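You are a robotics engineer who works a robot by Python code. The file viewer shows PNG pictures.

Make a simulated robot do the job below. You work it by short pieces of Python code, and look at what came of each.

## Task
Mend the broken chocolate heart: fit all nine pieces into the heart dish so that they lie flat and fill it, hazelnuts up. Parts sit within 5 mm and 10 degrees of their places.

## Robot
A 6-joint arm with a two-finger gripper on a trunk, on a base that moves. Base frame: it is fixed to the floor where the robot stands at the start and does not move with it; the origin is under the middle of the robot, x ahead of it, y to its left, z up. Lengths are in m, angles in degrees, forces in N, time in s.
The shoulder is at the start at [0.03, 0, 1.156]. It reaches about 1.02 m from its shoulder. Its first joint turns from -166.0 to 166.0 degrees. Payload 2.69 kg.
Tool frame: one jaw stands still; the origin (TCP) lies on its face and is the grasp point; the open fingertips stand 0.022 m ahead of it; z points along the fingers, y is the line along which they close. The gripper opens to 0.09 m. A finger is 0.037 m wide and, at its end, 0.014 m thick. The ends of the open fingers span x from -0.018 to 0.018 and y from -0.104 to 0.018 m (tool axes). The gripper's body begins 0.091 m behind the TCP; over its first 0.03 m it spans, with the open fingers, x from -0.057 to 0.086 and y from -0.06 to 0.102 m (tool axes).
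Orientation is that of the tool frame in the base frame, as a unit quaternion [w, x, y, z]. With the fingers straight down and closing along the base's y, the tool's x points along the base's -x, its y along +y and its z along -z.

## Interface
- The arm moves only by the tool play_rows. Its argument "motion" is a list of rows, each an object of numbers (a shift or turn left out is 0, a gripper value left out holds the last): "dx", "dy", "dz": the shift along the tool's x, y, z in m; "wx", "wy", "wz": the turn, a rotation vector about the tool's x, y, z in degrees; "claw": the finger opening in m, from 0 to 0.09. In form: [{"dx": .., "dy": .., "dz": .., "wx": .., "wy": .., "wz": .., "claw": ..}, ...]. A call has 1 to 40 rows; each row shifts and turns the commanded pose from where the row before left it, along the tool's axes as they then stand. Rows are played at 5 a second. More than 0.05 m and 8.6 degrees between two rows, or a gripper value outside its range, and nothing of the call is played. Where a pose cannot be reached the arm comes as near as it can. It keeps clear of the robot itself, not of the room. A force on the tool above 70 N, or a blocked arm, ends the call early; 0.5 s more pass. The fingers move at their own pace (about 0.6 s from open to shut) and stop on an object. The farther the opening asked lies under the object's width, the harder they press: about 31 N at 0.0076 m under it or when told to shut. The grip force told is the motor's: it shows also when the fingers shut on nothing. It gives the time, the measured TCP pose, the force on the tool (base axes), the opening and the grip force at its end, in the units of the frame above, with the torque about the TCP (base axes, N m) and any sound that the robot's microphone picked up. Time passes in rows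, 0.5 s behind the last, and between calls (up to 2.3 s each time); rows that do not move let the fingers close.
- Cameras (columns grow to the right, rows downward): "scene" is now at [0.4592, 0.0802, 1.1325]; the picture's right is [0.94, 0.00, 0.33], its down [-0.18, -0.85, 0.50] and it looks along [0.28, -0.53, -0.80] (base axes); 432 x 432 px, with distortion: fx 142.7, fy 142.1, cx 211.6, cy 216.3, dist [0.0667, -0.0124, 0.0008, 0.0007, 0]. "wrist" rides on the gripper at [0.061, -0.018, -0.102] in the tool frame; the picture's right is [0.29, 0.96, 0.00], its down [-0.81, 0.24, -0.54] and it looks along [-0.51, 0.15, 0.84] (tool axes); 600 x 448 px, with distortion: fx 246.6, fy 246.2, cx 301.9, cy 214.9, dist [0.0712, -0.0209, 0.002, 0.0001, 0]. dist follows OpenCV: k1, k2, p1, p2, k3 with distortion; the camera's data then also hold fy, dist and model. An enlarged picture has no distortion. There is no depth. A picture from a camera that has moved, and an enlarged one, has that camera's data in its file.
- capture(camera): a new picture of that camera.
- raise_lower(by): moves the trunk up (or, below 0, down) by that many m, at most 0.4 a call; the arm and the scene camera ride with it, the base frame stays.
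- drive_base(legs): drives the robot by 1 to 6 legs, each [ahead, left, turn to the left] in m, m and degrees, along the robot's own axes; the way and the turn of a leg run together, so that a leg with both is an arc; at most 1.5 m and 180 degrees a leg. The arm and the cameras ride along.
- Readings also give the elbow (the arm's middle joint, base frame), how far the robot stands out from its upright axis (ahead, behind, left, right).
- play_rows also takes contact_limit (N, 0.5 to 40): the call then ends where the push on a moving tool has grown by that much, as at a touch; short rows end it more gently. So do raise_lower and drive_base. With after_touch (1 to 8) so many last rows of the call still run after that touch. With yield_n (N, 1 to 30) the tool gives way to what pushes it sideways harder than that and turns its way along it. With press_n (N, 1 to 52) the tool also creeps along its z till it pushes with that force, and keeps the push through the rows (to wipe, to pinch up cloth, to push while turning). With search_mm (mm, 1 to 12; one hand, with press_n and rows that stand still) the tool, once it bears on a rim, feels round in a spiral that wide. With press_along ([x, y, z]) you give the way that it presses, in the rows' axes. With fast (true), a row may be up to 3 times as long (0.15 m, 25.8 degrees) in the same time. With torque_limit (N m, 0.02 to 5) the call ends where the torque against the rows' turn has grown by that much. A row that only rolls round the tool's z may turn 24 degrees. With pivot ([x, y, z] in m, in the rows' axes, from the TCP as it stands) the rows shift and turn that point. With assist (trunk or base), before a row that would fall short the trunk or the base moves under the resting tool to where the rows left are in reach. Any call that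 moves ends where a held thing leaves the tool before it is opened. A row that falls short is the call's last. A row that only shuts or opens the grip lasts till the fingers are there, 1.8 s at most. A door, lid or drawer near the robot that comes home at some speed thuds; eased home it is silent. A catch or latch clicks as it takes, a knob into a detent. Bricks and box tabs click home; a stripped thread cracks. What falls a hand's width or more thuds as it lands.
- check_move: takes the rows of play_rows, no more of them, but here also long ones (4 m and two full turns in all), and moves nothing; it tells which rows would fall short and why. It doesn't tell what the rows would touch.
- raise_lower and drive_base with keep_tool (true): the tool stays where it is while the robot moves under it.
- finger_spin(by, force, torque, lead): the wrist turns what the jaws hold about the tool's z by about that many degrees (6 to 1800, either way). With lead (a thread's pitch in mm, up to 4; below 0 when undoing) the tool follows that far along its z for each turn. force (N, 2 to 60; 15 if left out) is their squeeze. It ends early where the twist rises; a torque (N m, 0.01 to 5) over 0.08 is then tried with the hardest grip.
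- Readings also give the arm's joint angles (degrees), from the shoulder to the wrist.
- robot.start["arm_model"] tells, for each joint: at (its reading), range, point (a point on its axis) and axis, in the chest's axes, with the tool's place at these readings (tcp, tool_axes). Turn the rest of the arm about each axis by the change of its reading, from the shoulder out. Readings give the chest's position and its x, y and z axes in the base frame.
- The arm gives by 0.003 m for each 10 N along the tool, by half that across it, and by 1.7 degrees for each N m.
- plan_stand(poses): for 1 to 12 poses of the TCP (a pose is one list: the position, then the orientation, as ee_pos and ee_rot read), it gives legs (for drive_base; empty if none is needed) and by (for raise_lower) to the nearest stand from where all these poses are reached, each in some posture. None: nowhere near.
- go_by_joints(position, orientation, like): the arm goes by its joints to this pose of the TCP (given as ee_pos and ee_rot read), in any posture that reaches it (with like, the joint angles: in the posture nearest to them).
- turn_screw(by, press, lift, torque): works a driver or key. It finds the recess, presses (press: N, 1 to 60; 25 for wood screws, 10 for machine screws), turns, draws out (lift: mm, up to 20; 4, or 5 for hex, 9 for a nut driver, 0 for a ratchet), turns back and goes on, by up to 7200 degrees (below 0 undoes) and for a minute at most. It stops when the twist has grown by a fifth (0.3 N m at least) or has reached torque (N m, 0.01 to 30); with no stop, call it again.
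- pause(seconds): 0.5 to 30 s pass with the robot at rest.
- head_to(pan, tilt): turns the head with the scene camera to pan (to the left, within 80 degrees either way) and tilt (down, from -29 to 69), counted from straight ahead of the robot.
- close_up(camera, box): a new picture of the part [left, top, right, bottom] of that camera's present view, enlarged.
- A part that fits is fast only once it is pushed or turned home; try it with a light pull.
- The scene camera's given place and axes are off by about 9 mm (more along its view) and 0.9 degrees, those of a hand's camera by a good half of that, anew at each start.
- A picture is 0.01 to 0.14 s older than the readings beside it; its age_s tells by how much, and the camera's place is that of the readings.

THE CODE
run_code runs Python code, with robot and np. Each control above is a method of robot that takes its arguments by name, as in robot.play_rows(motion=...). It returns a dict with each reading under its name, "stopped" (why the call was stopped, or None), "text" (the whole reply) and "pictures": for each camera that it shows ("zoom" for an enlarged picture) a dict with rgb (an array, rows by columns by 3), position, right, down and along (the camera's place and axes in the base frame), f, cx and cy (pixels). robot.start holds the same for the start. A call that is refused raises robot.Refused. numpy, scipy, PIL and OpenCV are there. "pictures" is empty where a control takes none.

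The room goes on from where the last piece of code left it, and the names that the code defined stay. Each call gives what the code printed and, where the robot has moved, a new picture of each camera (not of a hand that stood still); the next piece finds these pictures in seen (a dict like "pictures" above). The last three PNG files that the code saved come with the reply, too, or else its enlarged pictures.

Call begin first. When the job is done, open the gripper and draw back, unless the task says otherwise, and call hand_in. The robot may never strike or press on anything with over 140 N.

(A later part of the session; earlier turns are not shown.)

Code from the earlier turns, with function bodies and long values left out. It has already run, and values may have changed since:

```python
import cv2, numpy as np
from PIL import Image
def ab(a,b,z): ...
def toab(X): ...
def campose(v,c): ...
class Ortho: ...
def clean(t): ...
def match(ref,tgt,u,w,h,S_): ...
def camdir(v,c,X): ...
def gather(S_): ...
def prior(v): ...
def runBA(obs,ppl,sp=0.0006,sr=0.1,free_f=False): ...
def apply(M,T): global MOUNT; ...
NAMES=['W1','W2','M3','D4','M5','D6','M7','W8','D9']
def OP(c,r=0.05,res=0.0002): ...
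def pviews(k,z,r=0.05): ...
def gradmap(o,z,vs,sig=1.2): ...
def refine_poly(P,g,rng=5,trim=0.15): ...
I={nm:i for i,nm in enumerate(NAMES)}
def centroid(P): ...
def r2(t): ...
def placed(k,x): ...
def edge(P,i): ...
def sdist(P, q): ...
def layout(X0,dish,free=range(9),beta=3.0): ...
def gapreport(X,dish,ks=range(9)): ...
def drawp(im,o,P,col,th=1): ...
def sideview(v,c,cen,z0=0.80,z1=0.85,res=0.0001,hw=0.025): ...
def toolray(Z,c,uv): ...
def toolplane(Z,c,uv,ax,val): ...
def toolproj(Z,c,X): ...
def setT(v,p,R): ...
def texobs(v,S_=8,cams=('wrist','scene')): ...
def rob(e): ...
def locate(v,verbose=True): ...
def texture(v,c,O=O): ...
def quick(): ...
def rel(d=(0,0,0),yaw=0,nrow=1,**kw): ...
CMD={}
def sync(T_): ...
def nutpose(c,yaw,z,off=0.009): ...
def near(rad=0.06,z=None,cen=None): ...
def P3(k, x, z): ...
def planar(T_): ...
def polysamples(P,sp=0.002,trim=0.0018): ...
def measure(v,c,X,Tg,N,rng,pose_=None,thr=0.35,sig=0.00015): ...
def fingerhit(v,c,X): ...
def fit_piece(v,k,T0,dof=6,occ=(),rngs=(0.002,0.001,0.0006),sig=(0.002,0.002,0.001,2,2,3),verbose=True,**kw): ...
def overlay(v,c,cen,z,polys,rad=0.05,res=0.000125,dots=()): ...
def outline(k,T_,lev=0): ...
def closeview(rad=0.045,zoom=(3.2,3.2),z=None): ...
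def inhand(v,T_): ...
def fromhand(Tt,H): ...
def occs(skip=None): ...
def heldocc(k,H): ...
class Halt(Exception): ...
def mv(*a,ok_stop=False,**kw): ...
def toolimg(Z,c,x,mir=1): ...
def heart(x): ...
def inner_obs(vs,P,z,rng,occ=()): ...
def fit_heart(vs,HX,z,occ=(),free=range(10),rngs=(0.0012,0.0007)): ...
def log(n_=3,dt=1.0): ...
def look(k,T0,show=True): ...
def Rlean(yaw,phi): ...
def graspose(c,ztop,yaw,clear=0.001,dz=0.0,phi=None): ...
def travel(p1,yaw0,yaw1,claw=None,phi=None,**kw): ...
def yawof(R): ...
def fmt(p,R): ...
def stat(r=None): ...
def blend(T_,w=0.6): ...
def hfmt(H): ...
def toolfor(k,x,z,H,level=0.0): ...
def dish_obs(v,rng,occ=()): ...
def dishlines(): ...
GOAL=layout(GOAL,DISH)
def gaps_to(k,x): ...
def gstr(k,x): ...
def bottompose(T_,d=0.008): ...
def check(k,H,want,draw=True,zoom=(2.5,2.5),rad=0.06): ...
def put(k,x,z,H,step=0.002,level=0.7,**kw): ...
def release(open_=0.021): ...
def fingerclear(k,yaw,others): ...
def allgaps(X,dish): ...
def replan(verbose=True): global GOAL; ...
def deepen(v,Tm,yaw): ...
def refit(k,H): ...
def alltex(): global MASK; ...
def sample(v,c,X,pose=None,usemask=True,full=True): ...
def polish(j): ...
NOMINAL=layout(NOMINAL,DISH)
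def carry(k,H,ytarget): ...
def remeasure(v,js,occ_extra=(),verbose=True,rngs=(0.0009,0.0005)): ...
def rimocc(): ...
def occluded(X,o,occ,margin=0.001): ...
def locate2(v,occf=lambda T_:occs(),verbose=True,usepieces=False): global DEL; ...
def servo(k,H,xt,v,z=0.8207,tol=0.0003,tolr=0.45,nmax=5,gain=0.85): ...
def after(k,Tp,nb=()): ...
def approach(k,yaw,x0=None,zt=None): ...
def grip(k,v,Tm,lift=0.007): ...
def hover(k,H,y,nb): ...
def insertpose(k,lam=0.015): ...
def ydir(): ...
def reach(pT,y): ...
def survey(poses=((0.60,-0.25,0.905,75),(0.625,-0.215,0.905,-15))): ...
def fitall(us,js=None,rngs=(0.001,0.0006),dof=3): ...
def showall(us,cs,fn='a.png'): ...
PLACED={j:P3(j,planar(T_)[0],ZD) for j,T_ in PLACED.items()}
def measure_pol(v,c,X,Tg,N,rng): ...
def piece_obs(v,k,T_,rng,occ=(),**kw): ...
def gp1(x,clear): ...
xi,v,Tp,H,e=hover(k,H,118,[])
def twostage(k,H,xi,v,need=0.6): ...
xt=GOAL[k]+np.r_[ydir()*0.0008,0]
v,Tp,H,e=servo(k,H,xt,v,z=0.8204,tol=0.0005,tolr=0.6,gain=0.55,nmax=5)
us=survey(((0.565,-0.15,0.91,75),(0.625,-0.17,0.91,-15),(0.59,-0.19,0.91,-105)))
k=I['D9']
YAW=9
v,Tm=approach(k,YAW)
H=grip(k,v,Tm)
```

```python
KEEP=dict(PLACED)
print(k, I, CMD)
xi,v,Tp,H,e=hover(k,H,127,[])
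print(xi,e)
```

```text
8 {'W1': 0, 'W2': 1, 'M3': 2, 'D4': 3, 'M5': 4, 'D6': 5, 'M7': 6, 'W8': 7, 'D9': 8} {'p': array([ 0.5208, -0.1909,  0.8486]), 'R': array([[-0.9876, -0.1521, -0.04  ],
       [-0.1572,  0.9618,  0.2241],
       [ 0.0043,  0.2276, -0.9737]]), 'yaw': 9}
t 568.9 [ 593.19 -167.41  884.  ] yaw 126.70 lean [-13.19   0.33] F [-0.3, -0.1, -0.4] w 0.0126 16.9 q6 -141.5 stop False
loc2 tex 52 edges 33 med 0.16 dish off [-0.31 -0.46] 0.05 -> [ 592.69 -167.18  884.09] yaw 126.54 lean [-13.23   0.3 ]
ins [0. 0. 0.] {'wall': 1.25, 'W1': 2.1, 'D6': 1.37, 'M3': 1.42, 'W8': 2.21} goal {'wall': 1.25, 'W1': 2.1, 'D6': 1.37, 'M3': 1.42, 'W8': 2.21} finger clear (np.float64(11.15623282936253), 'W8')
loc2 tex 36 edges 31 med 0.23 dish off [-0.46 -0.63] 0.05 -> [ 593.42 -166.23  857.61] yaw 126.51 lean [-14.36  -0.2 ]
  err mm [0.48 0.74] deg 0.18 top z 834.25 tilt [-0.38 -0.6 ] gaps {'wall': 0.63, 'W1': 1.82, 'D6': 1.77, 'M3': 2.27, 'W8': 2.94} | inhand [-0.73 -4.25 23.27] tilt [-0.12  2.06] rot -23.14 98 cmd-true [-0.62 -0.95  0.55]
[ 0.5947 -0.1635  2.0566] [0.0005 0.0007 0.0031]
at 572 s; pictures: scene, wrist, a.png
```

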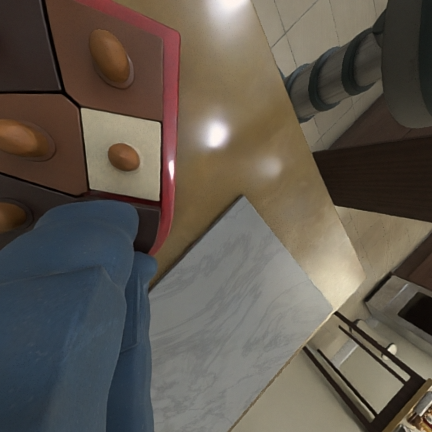

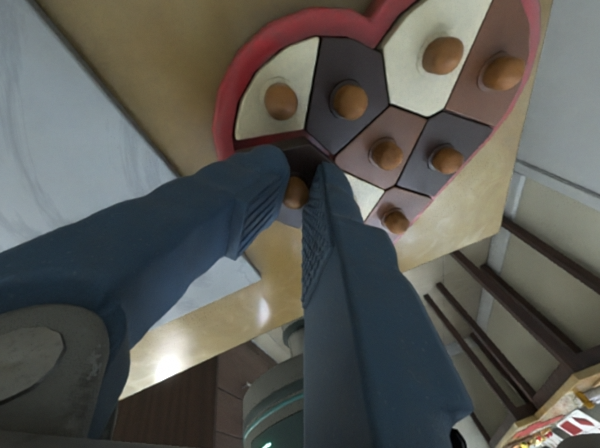

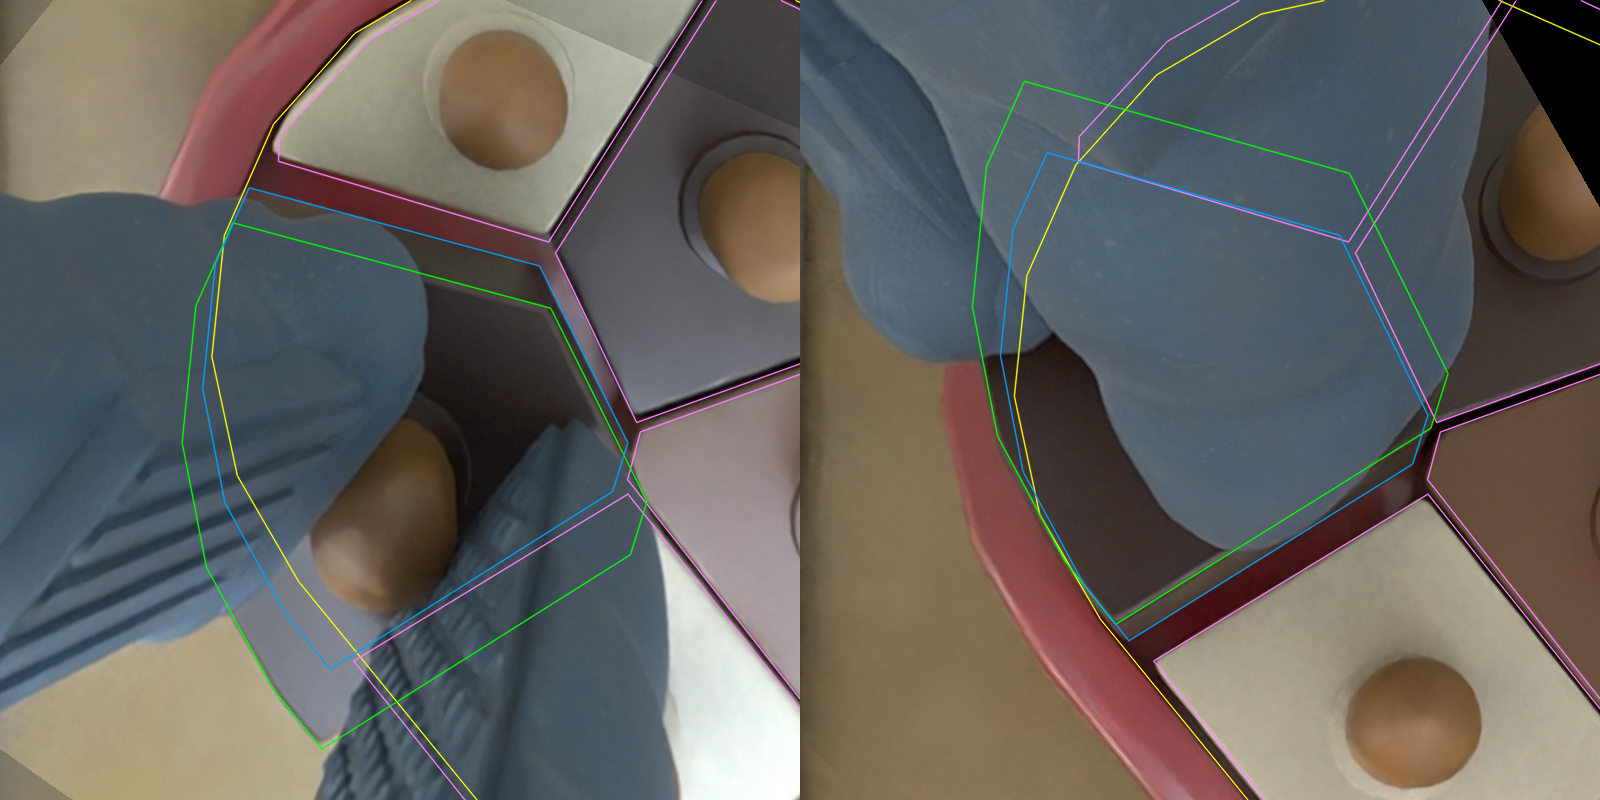

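```python
blend(v['T'],0.6); put(k,xi,0.8335,H,step=0.001,contact_limit=2.5); r=check(k,H,xi)
print(len(r))
```

```text
loc2 tex 33 edges 31 med 0.18 dish off [-0.48 -0.76] 0.03 -> [ 593.16 -166.79  856.93] yaw 126.52 lean [-14.34  -0.22]
  err mm [0.14 0.27] deg 0.16 top z 833.39 tilt [-0.22 -0.71] gaps {'wall': 1.1, 'W1': 2.02, 'D6': 1.51, 'M3': 1.72, 'W8': 2.41} | inhand [-0.81 -4.27 23.45] tilt [0.06 2.03] rot -23.17 100 cmd-true [-0.25 -0.09 -0.07]
4
at 573 s; pictures: scene, wrist, a.png
```

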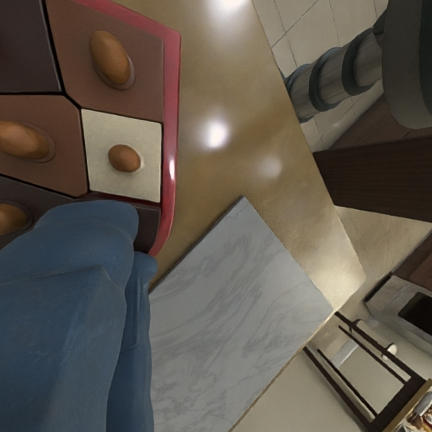

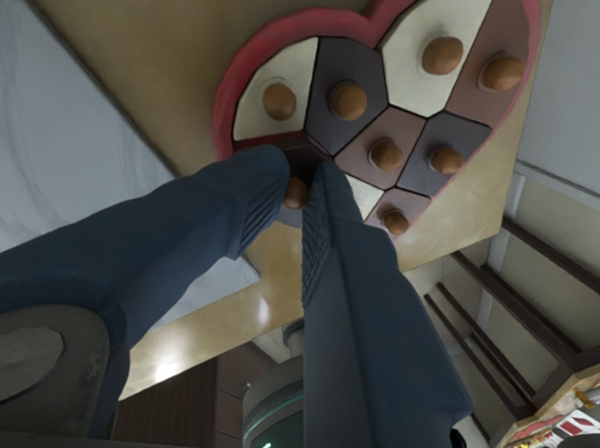

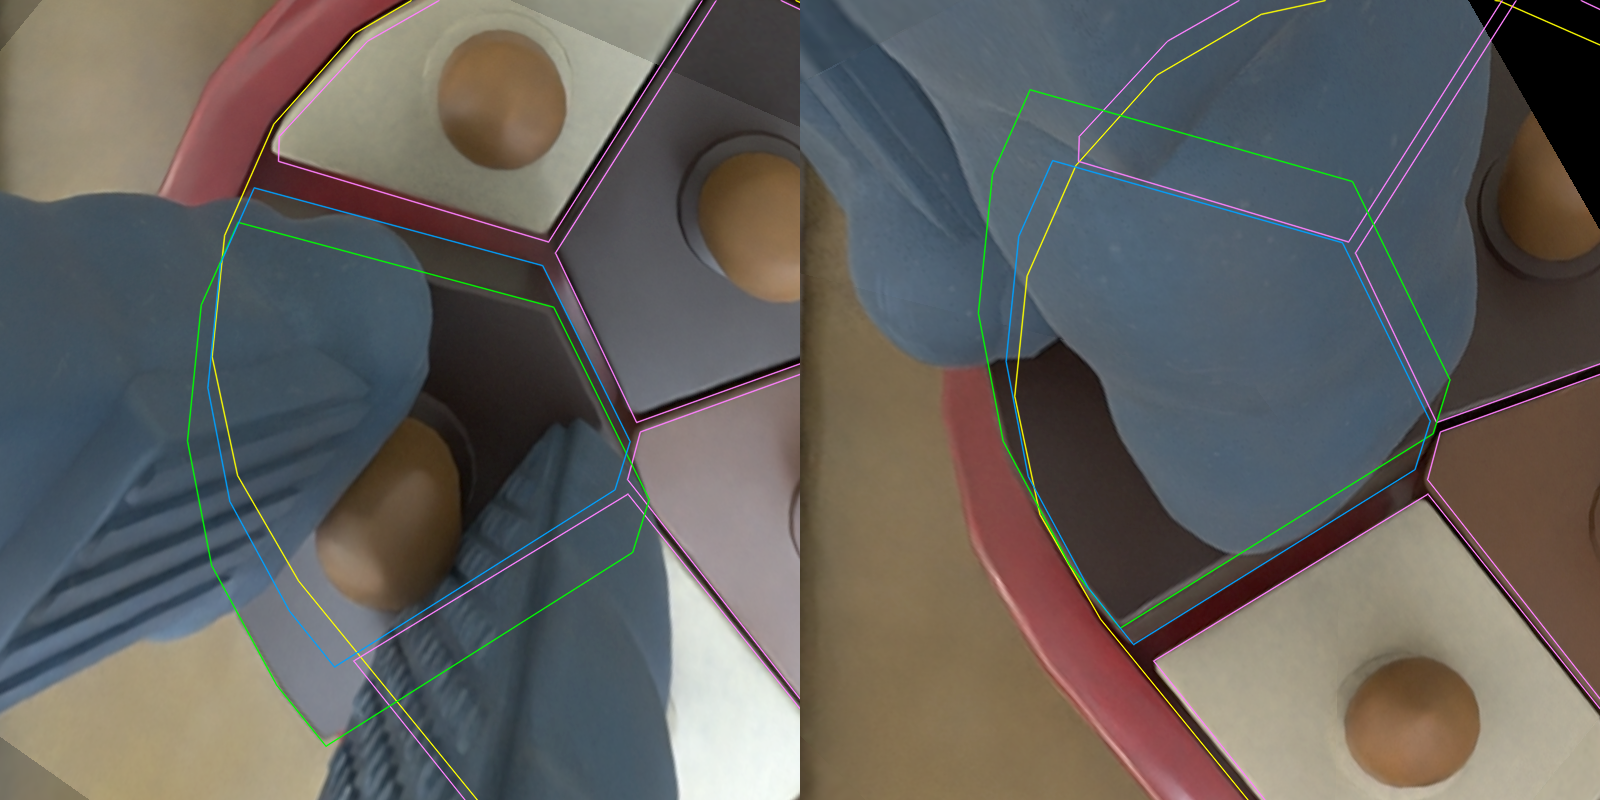

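```python
v,Tp,H,e=r
v,Tp,H,e=twostage(k,H,xi,v)
```

```text
t 574.2 [ 593.2  -168.23  852.9 ] yaw 126.54 lean [-14.24  -0.16] F [-0.4, 0.8, -1.1] w 0.0126 16.9 q6 -139.9 stop False
loc2 tex 35 edges 29 med 0.14 dish off [-0.56 -0.87] 0.05 -> [ 593.24 -167.74  853.15] yaw 126.51 lean [-14.29  -0.21]
  err mm [ 0.2  -0.64] deg -0.08 top z 829.56 tilt [-0.44 -0.64] gaps {'wall': 1.89, 'W1': 1.76, 'D6': 0.73, 'M3': 0.84, 'W8': 2.08} | inhand [-0.89 -4.26 23.51] tilt [-0.15  2.06] rot -23.41 98 cmd-true [-0.31  0.81 -1.1 ]
t 577.0 [ 592.96 -168.5   846.3 ] yaw 126.59 lean [-14.23  -0.17] F [-0.6, -0.2, -0.1] w 0.0126 15.7 q6 -139.6 stop False
loc2 tex 37 edges 31 med 0.17 dish off [-0.55 -0.91] 0.05 -> [ 593.25 -167.34  846.71] yaw 126.49 lean [-14.29  -0.18]
  err mm [ 0.15 -0.11] deg -0.14 top z 822.88 tilt [-0.61 -0.58] gaps {'wall': 1.39, 'W1': 1.96, 'D6': 1.24, 'M3': 1.34, 'W8': 2.34} | inhand [-1.05 -4.33 23.73] tilt [-0.29  2.12] rot -23.45 42 cmd-true [-0.19  0.34 -1.8 ]
at 578 s; pictures: scene, wrist, a.png
```

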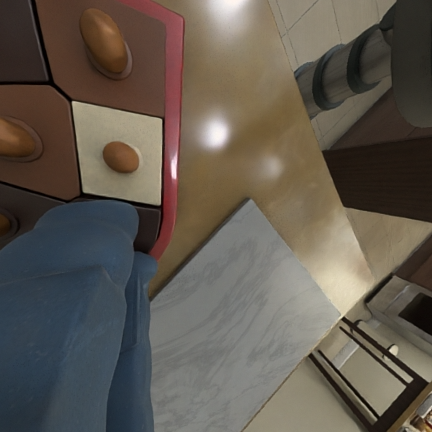

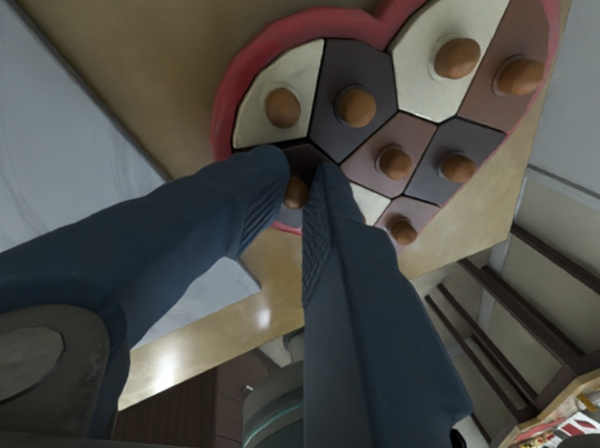

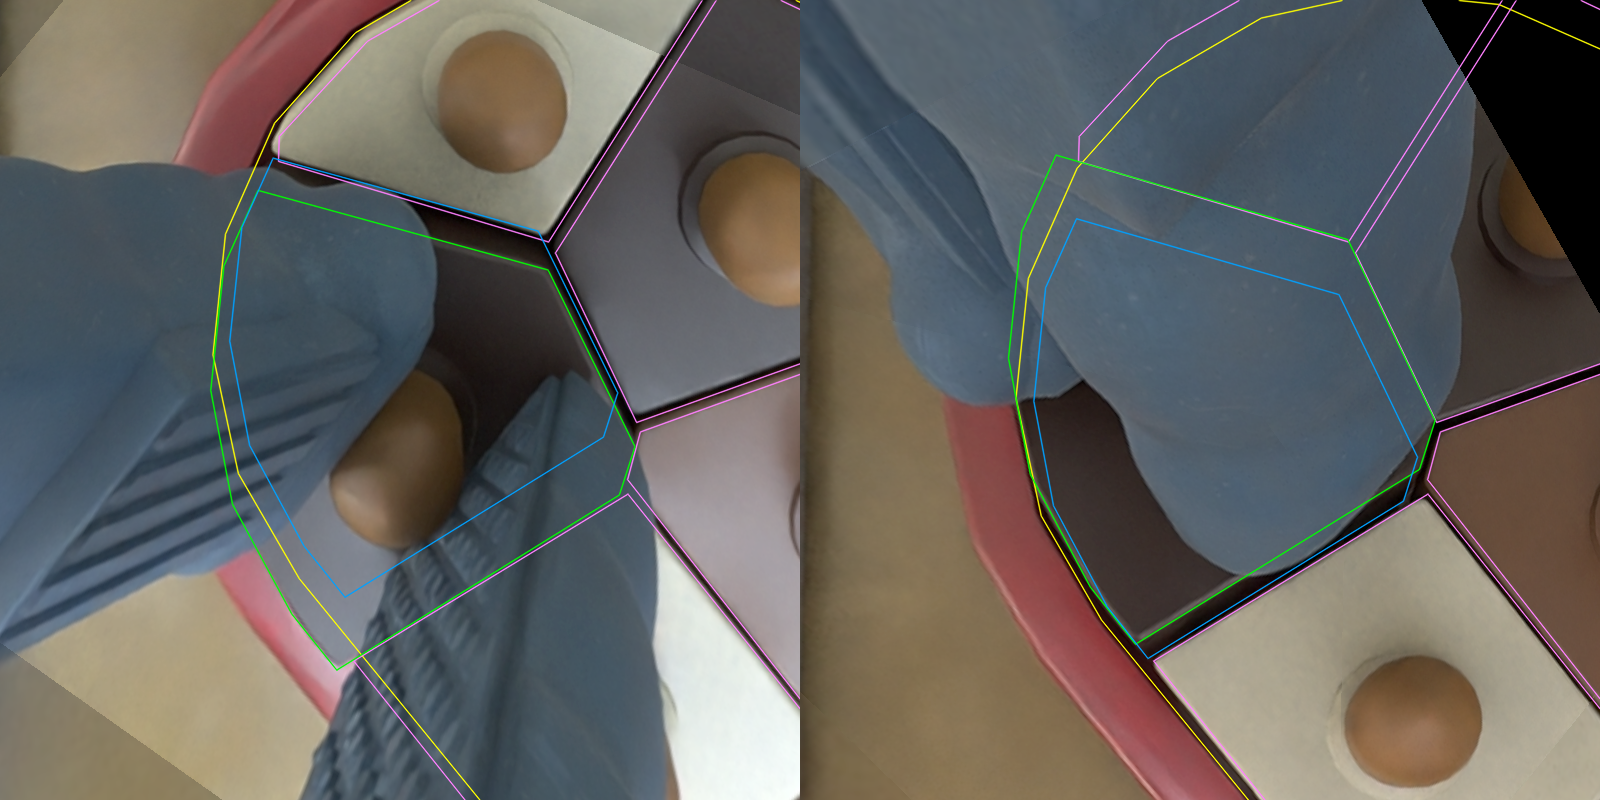

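```python
v,Tp,H,e=servo(k,H,GOAL[k],v,z=0.8204,tol=0.0005,tolr=0.6,gain=0.55,nmax=4)
```

```text
loc2 tex 32 edges 31 med 0.1 dish off [-0.54 -0.99] -0.01 -> [ 593.84 -166.99  843.65] yaw 126.58 lean [-14.28  -0.21]
  err mm [0.58 0.39] deg -0.11 top z 819.85 tilt [-0.58 -0.62] gaps {'wall': 0.96, 'W1': 1.69, 'D6': 1.49, 'M3': 1.94, 'W8': 2.95} | inhand [-1.24 -4.32 23.72] tilt [-0.28  2.12] rot -23.51 20 cmd-true [-0.66 -0.18  0.58]
   F [-0.4, -0.4, -0.8]
loc2 tex 30 edges 31 med 0.13 dish off [-0.58 -0.95] -0.01 -> [ 593.23 -167.52  843.84] yaw 126.56 lean [-14.84  -0.42]
  err mm [-0.34 -0.32] deg -0.04 top z 819.9 tilt [-0.24 -0.26] gaps {'wall': 1.35, 'W1': 2.36, 'D6': 1.24, 'M3': 1.02, 'W8': 1.77} | inhand [-1.28 -4.3  23.83] tilt [-0.45  2.19] rot -23.42 19 cmd-true [0.11 0.24 0.38]
   F [0.4, 0.5, 0.4]
at 580 s; pictures: scene, wrist, 1395_zoom.png, 1400_zoom.png, 1401_zoom.png
```

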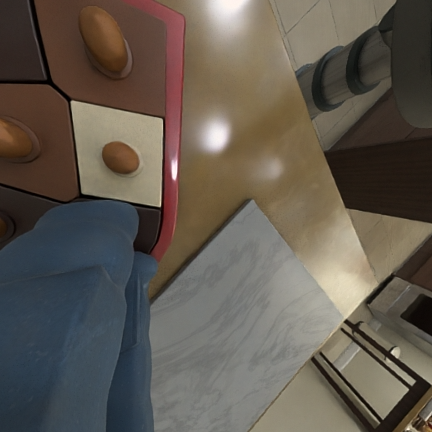

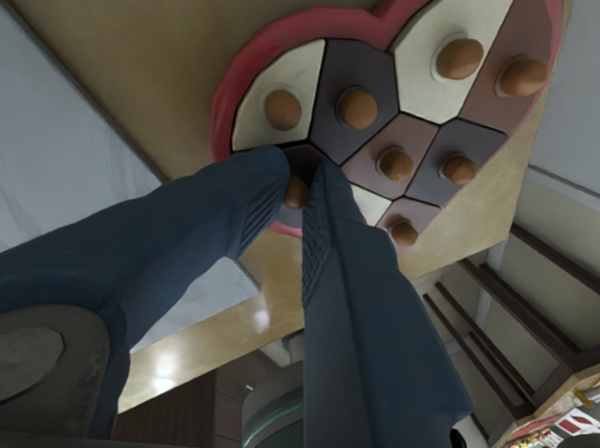

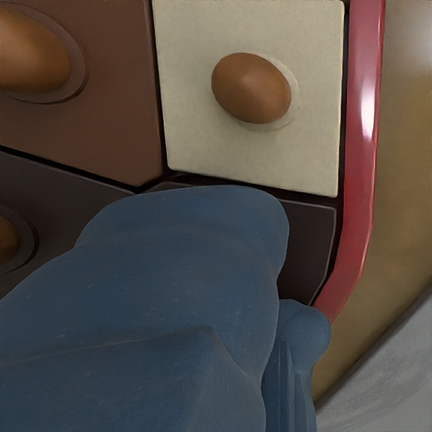

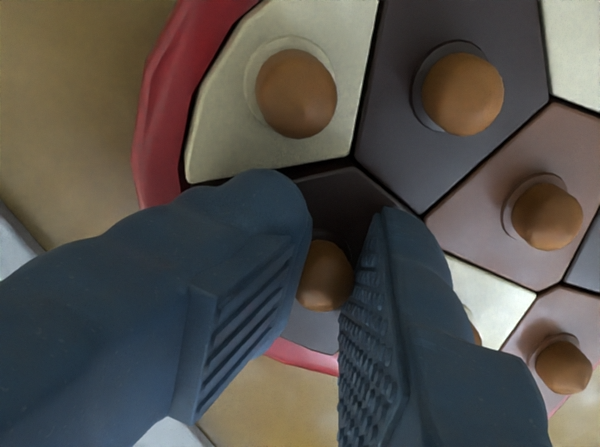

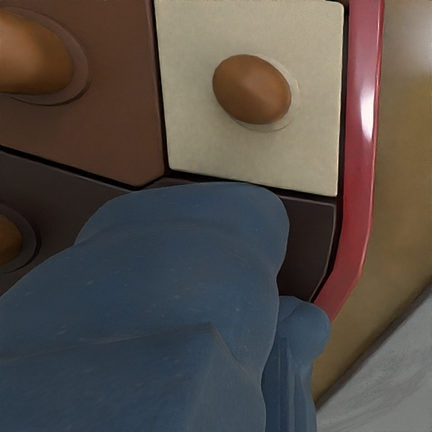

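```python
release(); v=after(k,Tp,[])
```

```text
t 581.4 [ 591.79 -167.98  843.2 ] yaw 126.39 lean [-14.75  -0.14] F [0.5, -0.3, -0.1] w 0.0208 0.4 q6 -139.0 stop False
loc2 tex 36 edges 36 med 0.08 dish off [-0.48 -0.97] 0.01 -> [ 593.34 -168.9   869.09] yaw 126.50 lean [-14.8   -0.18]
  re D9 [0.69 0.22 0.85] 30 6 {'wall': 0.89, 'W1': 1.42, 'D6': 1.07, 'M3': 1.85, 'W8': 2.51}
D9 vs goal [0.6  0.21 0.82]
at 584 s; pictures: scene, wrist, a.png
```

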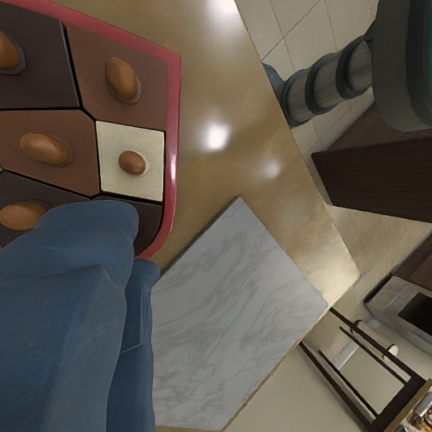

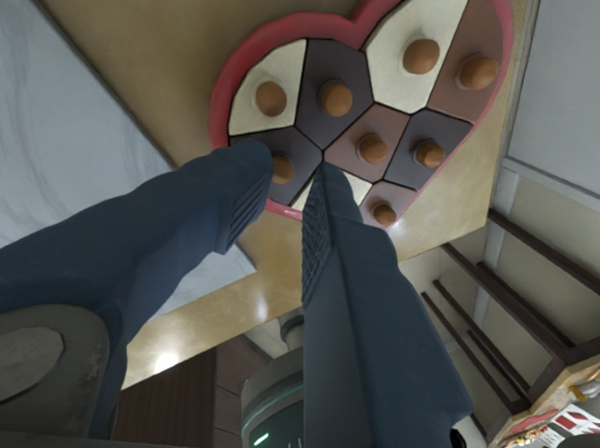

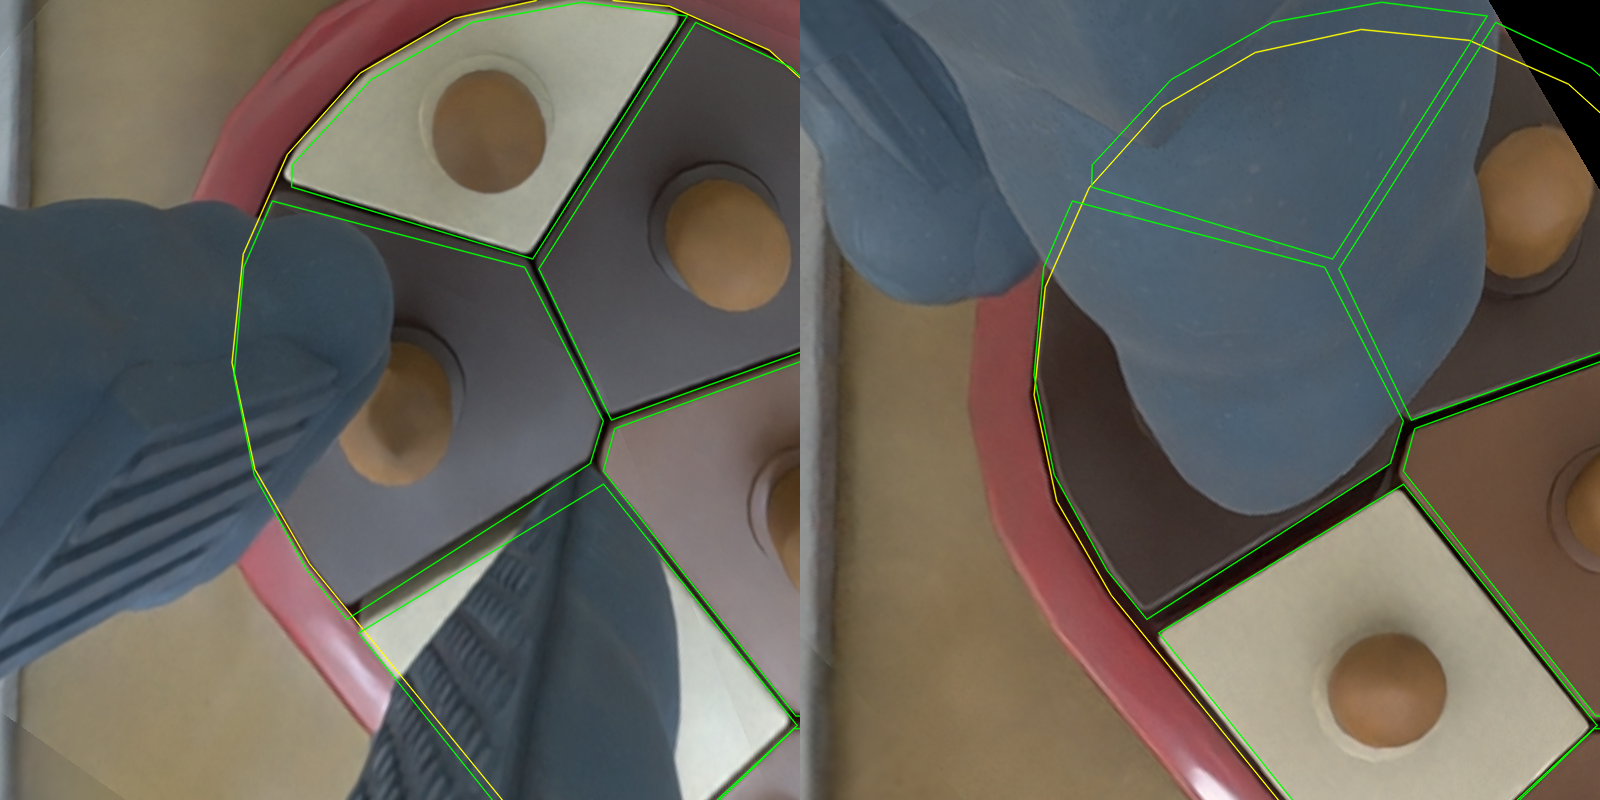

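```python
us=survey(((0.56,-0.22,0.92,75),(0.62,-0.22,0.92,-15))); fitall(us,rngs=(0.0013,0.0007)); showall(us,['wrist','wrist'])
for j in PLACED:
    T_,ob=fit_piece(us,j,PLACED[j],occ=occs(j)+rimocc(),rngs=(0.0006,),sig=(0.001,0.001,0.001,1,1,1.5),verbose=False)
    pl,z,tl=planar(T_); d=pl-NOMINAL[j]; d[2]=(d[2]+np.pi)%(2*np.pi)-np.pi
    print(NAMES[j],np.round(d*[1e3,1e3,57.3],2),round(z*1e3,2),np.round(tl,2),len(ob))
```

```text
loc2 tex 117 edges 40 med 0.11 dish off [-0.45 -0.93] 0.02 -> [ 560.23 -219.1   921.05] yaw 75.13 lean [-0.03  0.08]
loc2 tex 191 edges 100 med 0.16 dish off [-0.59 -0.84] 0.06 -> [ 620.49 -219.56  921.82] yaw -14.95 lean [0.03 0.  ]
M7 vs nominal [-1.    0.74 -0.15] 138 [0, 1, 2, 3, 4] {'wall': -0.52, 'D4': 2.0, 'M3': 2.19, 'W8': 0.21}
D4 vs nominal [-0.28  0.16 -0.64] 220 [0, 1, 2, 3, 4] {'wall': 0.38, 'M7': 2.0, 'M5': 0.84, 'W2': 1.29, 'M3': 0.27}
M5 vs nominal [-0.12  0.53 -1.  ] 110 [0, 4, 5, 6, 7] {'wall': 1.38, 'D4': 0.84, 'W2': 0.26}
W2 vs nominal [-0.08 -0.28 -1.4 ] 197 [0, 1, 2, 3, 4, 5, 6, 7] {'wall': 1.01, 'D4': 1.29, 'M5': 0.27, 'D6': 0.97, 'M3': 1.16}
W1 vs nominal [ 1.29 -0.72 -1.93] 163 [0, 1, 2, 3, 4, 5] {'wall': 0.01, 'D6': 1.45, 'D9': 0.84}
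D6 vs nominal [ 0.19 -0.52 -1.97] 199 [0, 1, 2, 3, 4, 5] {'wall': 0.46, 'W2': 0.97, 'W1': 1.45, 'M3': 1.14, 'D9': 0.52}
M3 vs nominal [-0.06 -0.28 -1.96] 258 [0, 1, 2, 3, 4, 5] {'wall': 28.01, 'M7': 2.19, 'D4': 0.27, 'W2': 1.16, 'D6': 1.14, 'W8': 1.21, 'D9': 1.46}
W8 vs nominal [-0.9  -0.62 -1.15] 238 [0, 1, 2, 3] {'wall': 0.69, 'M7': 0.27, 'M3': 1.32, 'D9': 3.42}
D9 vs nominal [ 1.6  -0.37 -1.51] 198 [0, 1, 3, 4, 5, 6, 7, 8] {'wall': 0.96, 'W1': 0.84, 'D6': 0.52, 'M3': 1.47, 'W8': 3.41}
M7 [-0.97  0.64 -0.36] 819.08 [0.23 0.44] 126
D4 [-0.26  0.13 -0.67] 819.36 [-0.14 -1.05] 219
M5 [-0.11  0.52 -1.04] 820.06 [-0.11 -0.19] 110
W2 [-0.06 -0.29 -1.42] 819.64 [ 0.35 -0.1 ] 197
W1 [ 1.34 -0.66 -2.01] 819.45 [1.02 0.22] 160
D6 [ 0.1  -0.58 -2.14] 819.64 [-0.84 -0.27] 191
M3 [-0.06 -0.31 -2.05] 819.8 [-0.25 -0.16] 246
W8 [-0.98 -0.56 -1.01] 819.66 [-0.46 -0.08] 215
D9 [ 1.64 -0.43 -1.43] 819.36 [0.12 0.37] 181
at 591 s; pictures: scene, wrist, a.png
```

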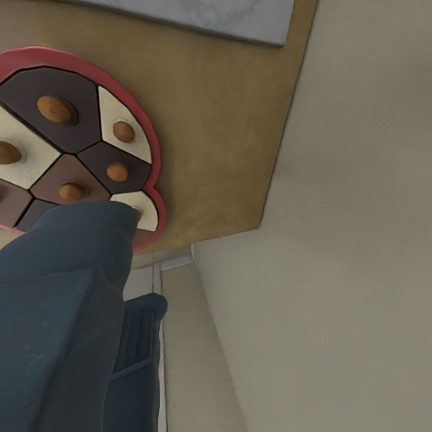

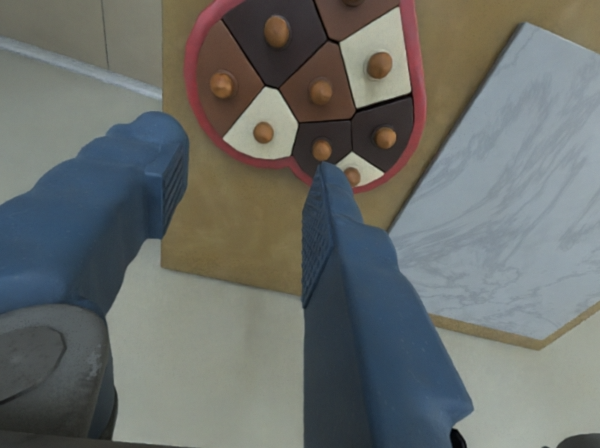

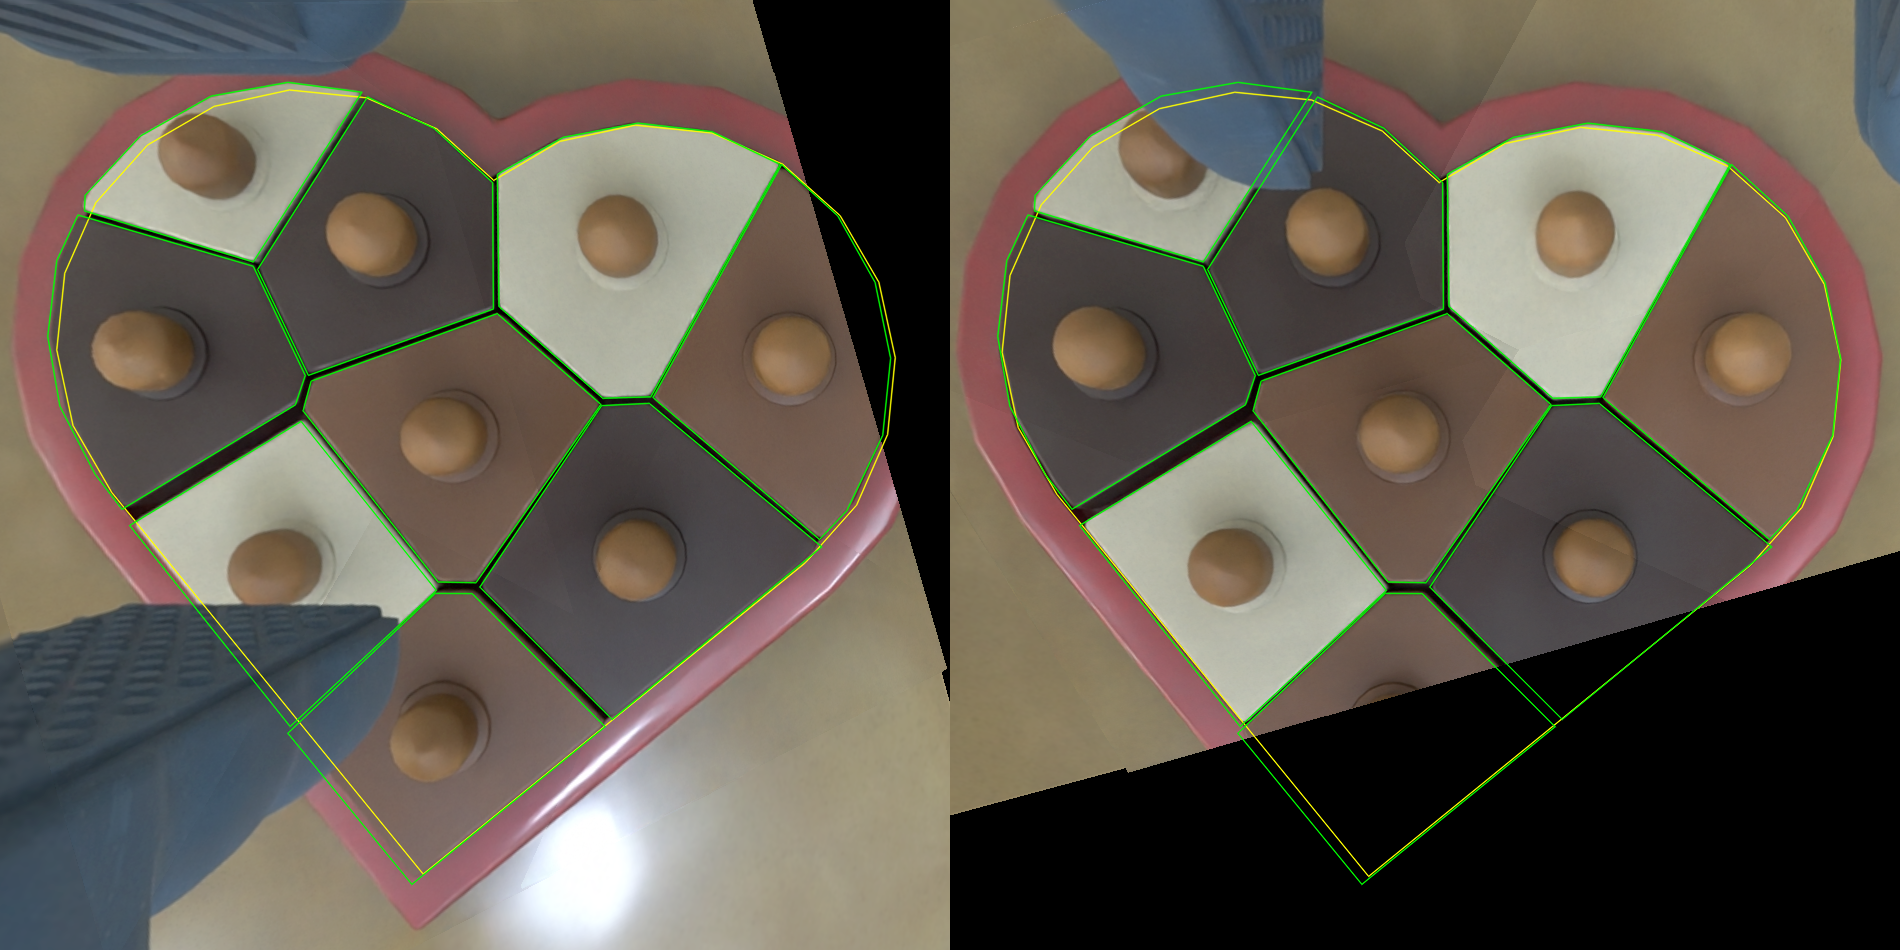

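```python
travel(ab(0.5,-0.15,1.0),CMD['yaw'],30,claw=0.09,phi=0)
r=robot.pause(seconds=2); print(r['text'][:900])
p=robot.capture(camera='wrist')['pictures']['wrist']
Image.fromarray(p['rgb']).resize((1200,896),Image.LANCZOS).save('a.png')
```

```text
time: 595.0
ee_pos: [0.446, -0.2704, 1.0017]
ee_rot: [-0.002, -0.256, 0.967, -0.003]
ft_force: [0.3, -0.3, -0.1]
mean force: [-0.11, 0.13, 0.11]
wrist_torque: [0.01, -0.02, 0.0]
width: 0.0898
grasp_force: 0.1
joint angles: [32.8, 26.9, 0.0, 112.4, -0.6, 40.5, -62.1]
elbow: [0.2148, -0.1191, 1.5]
trunk travel left (down, up): [-0.225, 0.315]
robot x, y, heading: [-0.0002, 0.0002, 0.1]
stands out: [0.516, 0.27, 0.27, 0.372]
chest position: [0.0021, -0.0012, 1.1562]
chest axes: [[1.0, 0.0, -0.0025], [0.0, 1.0, 0.0014], [0.0025, -0.0014, 1.0]]
head pan, tilt: [-19.5, 32.0]
at 595 s; pictures: scene, wrist, a.png
```

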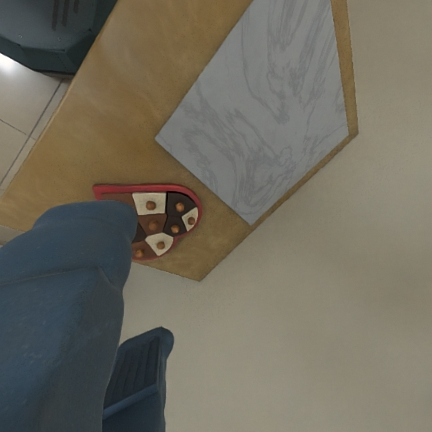

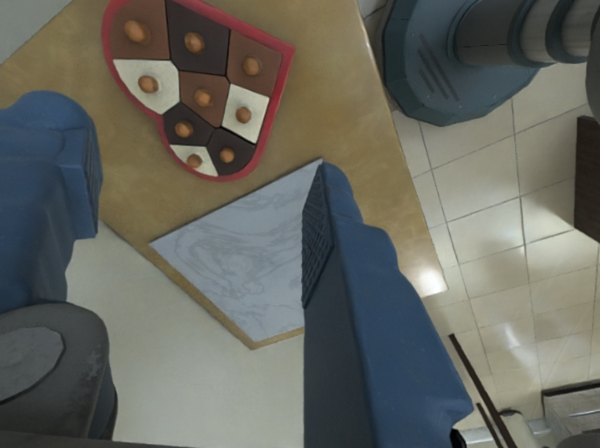

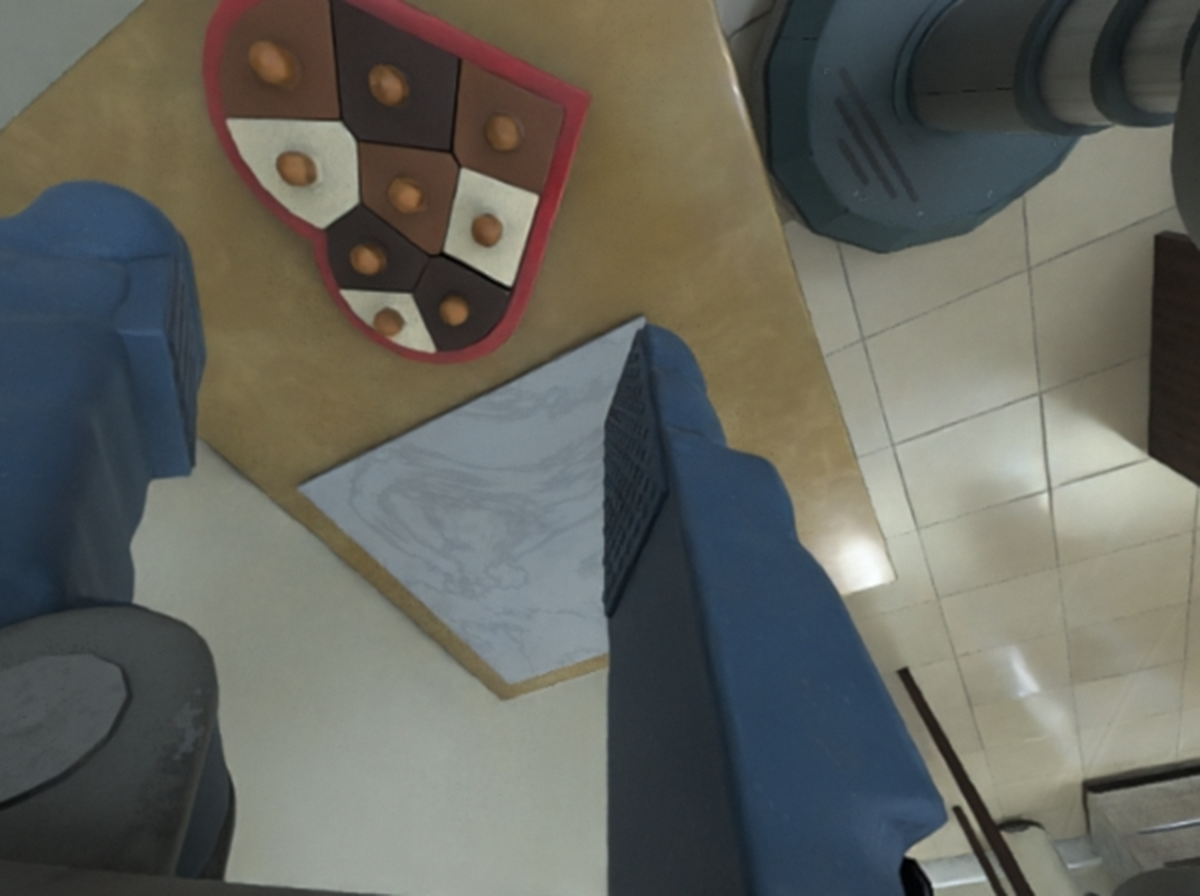

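Request:
hand_in()

```text
Handed in.
```

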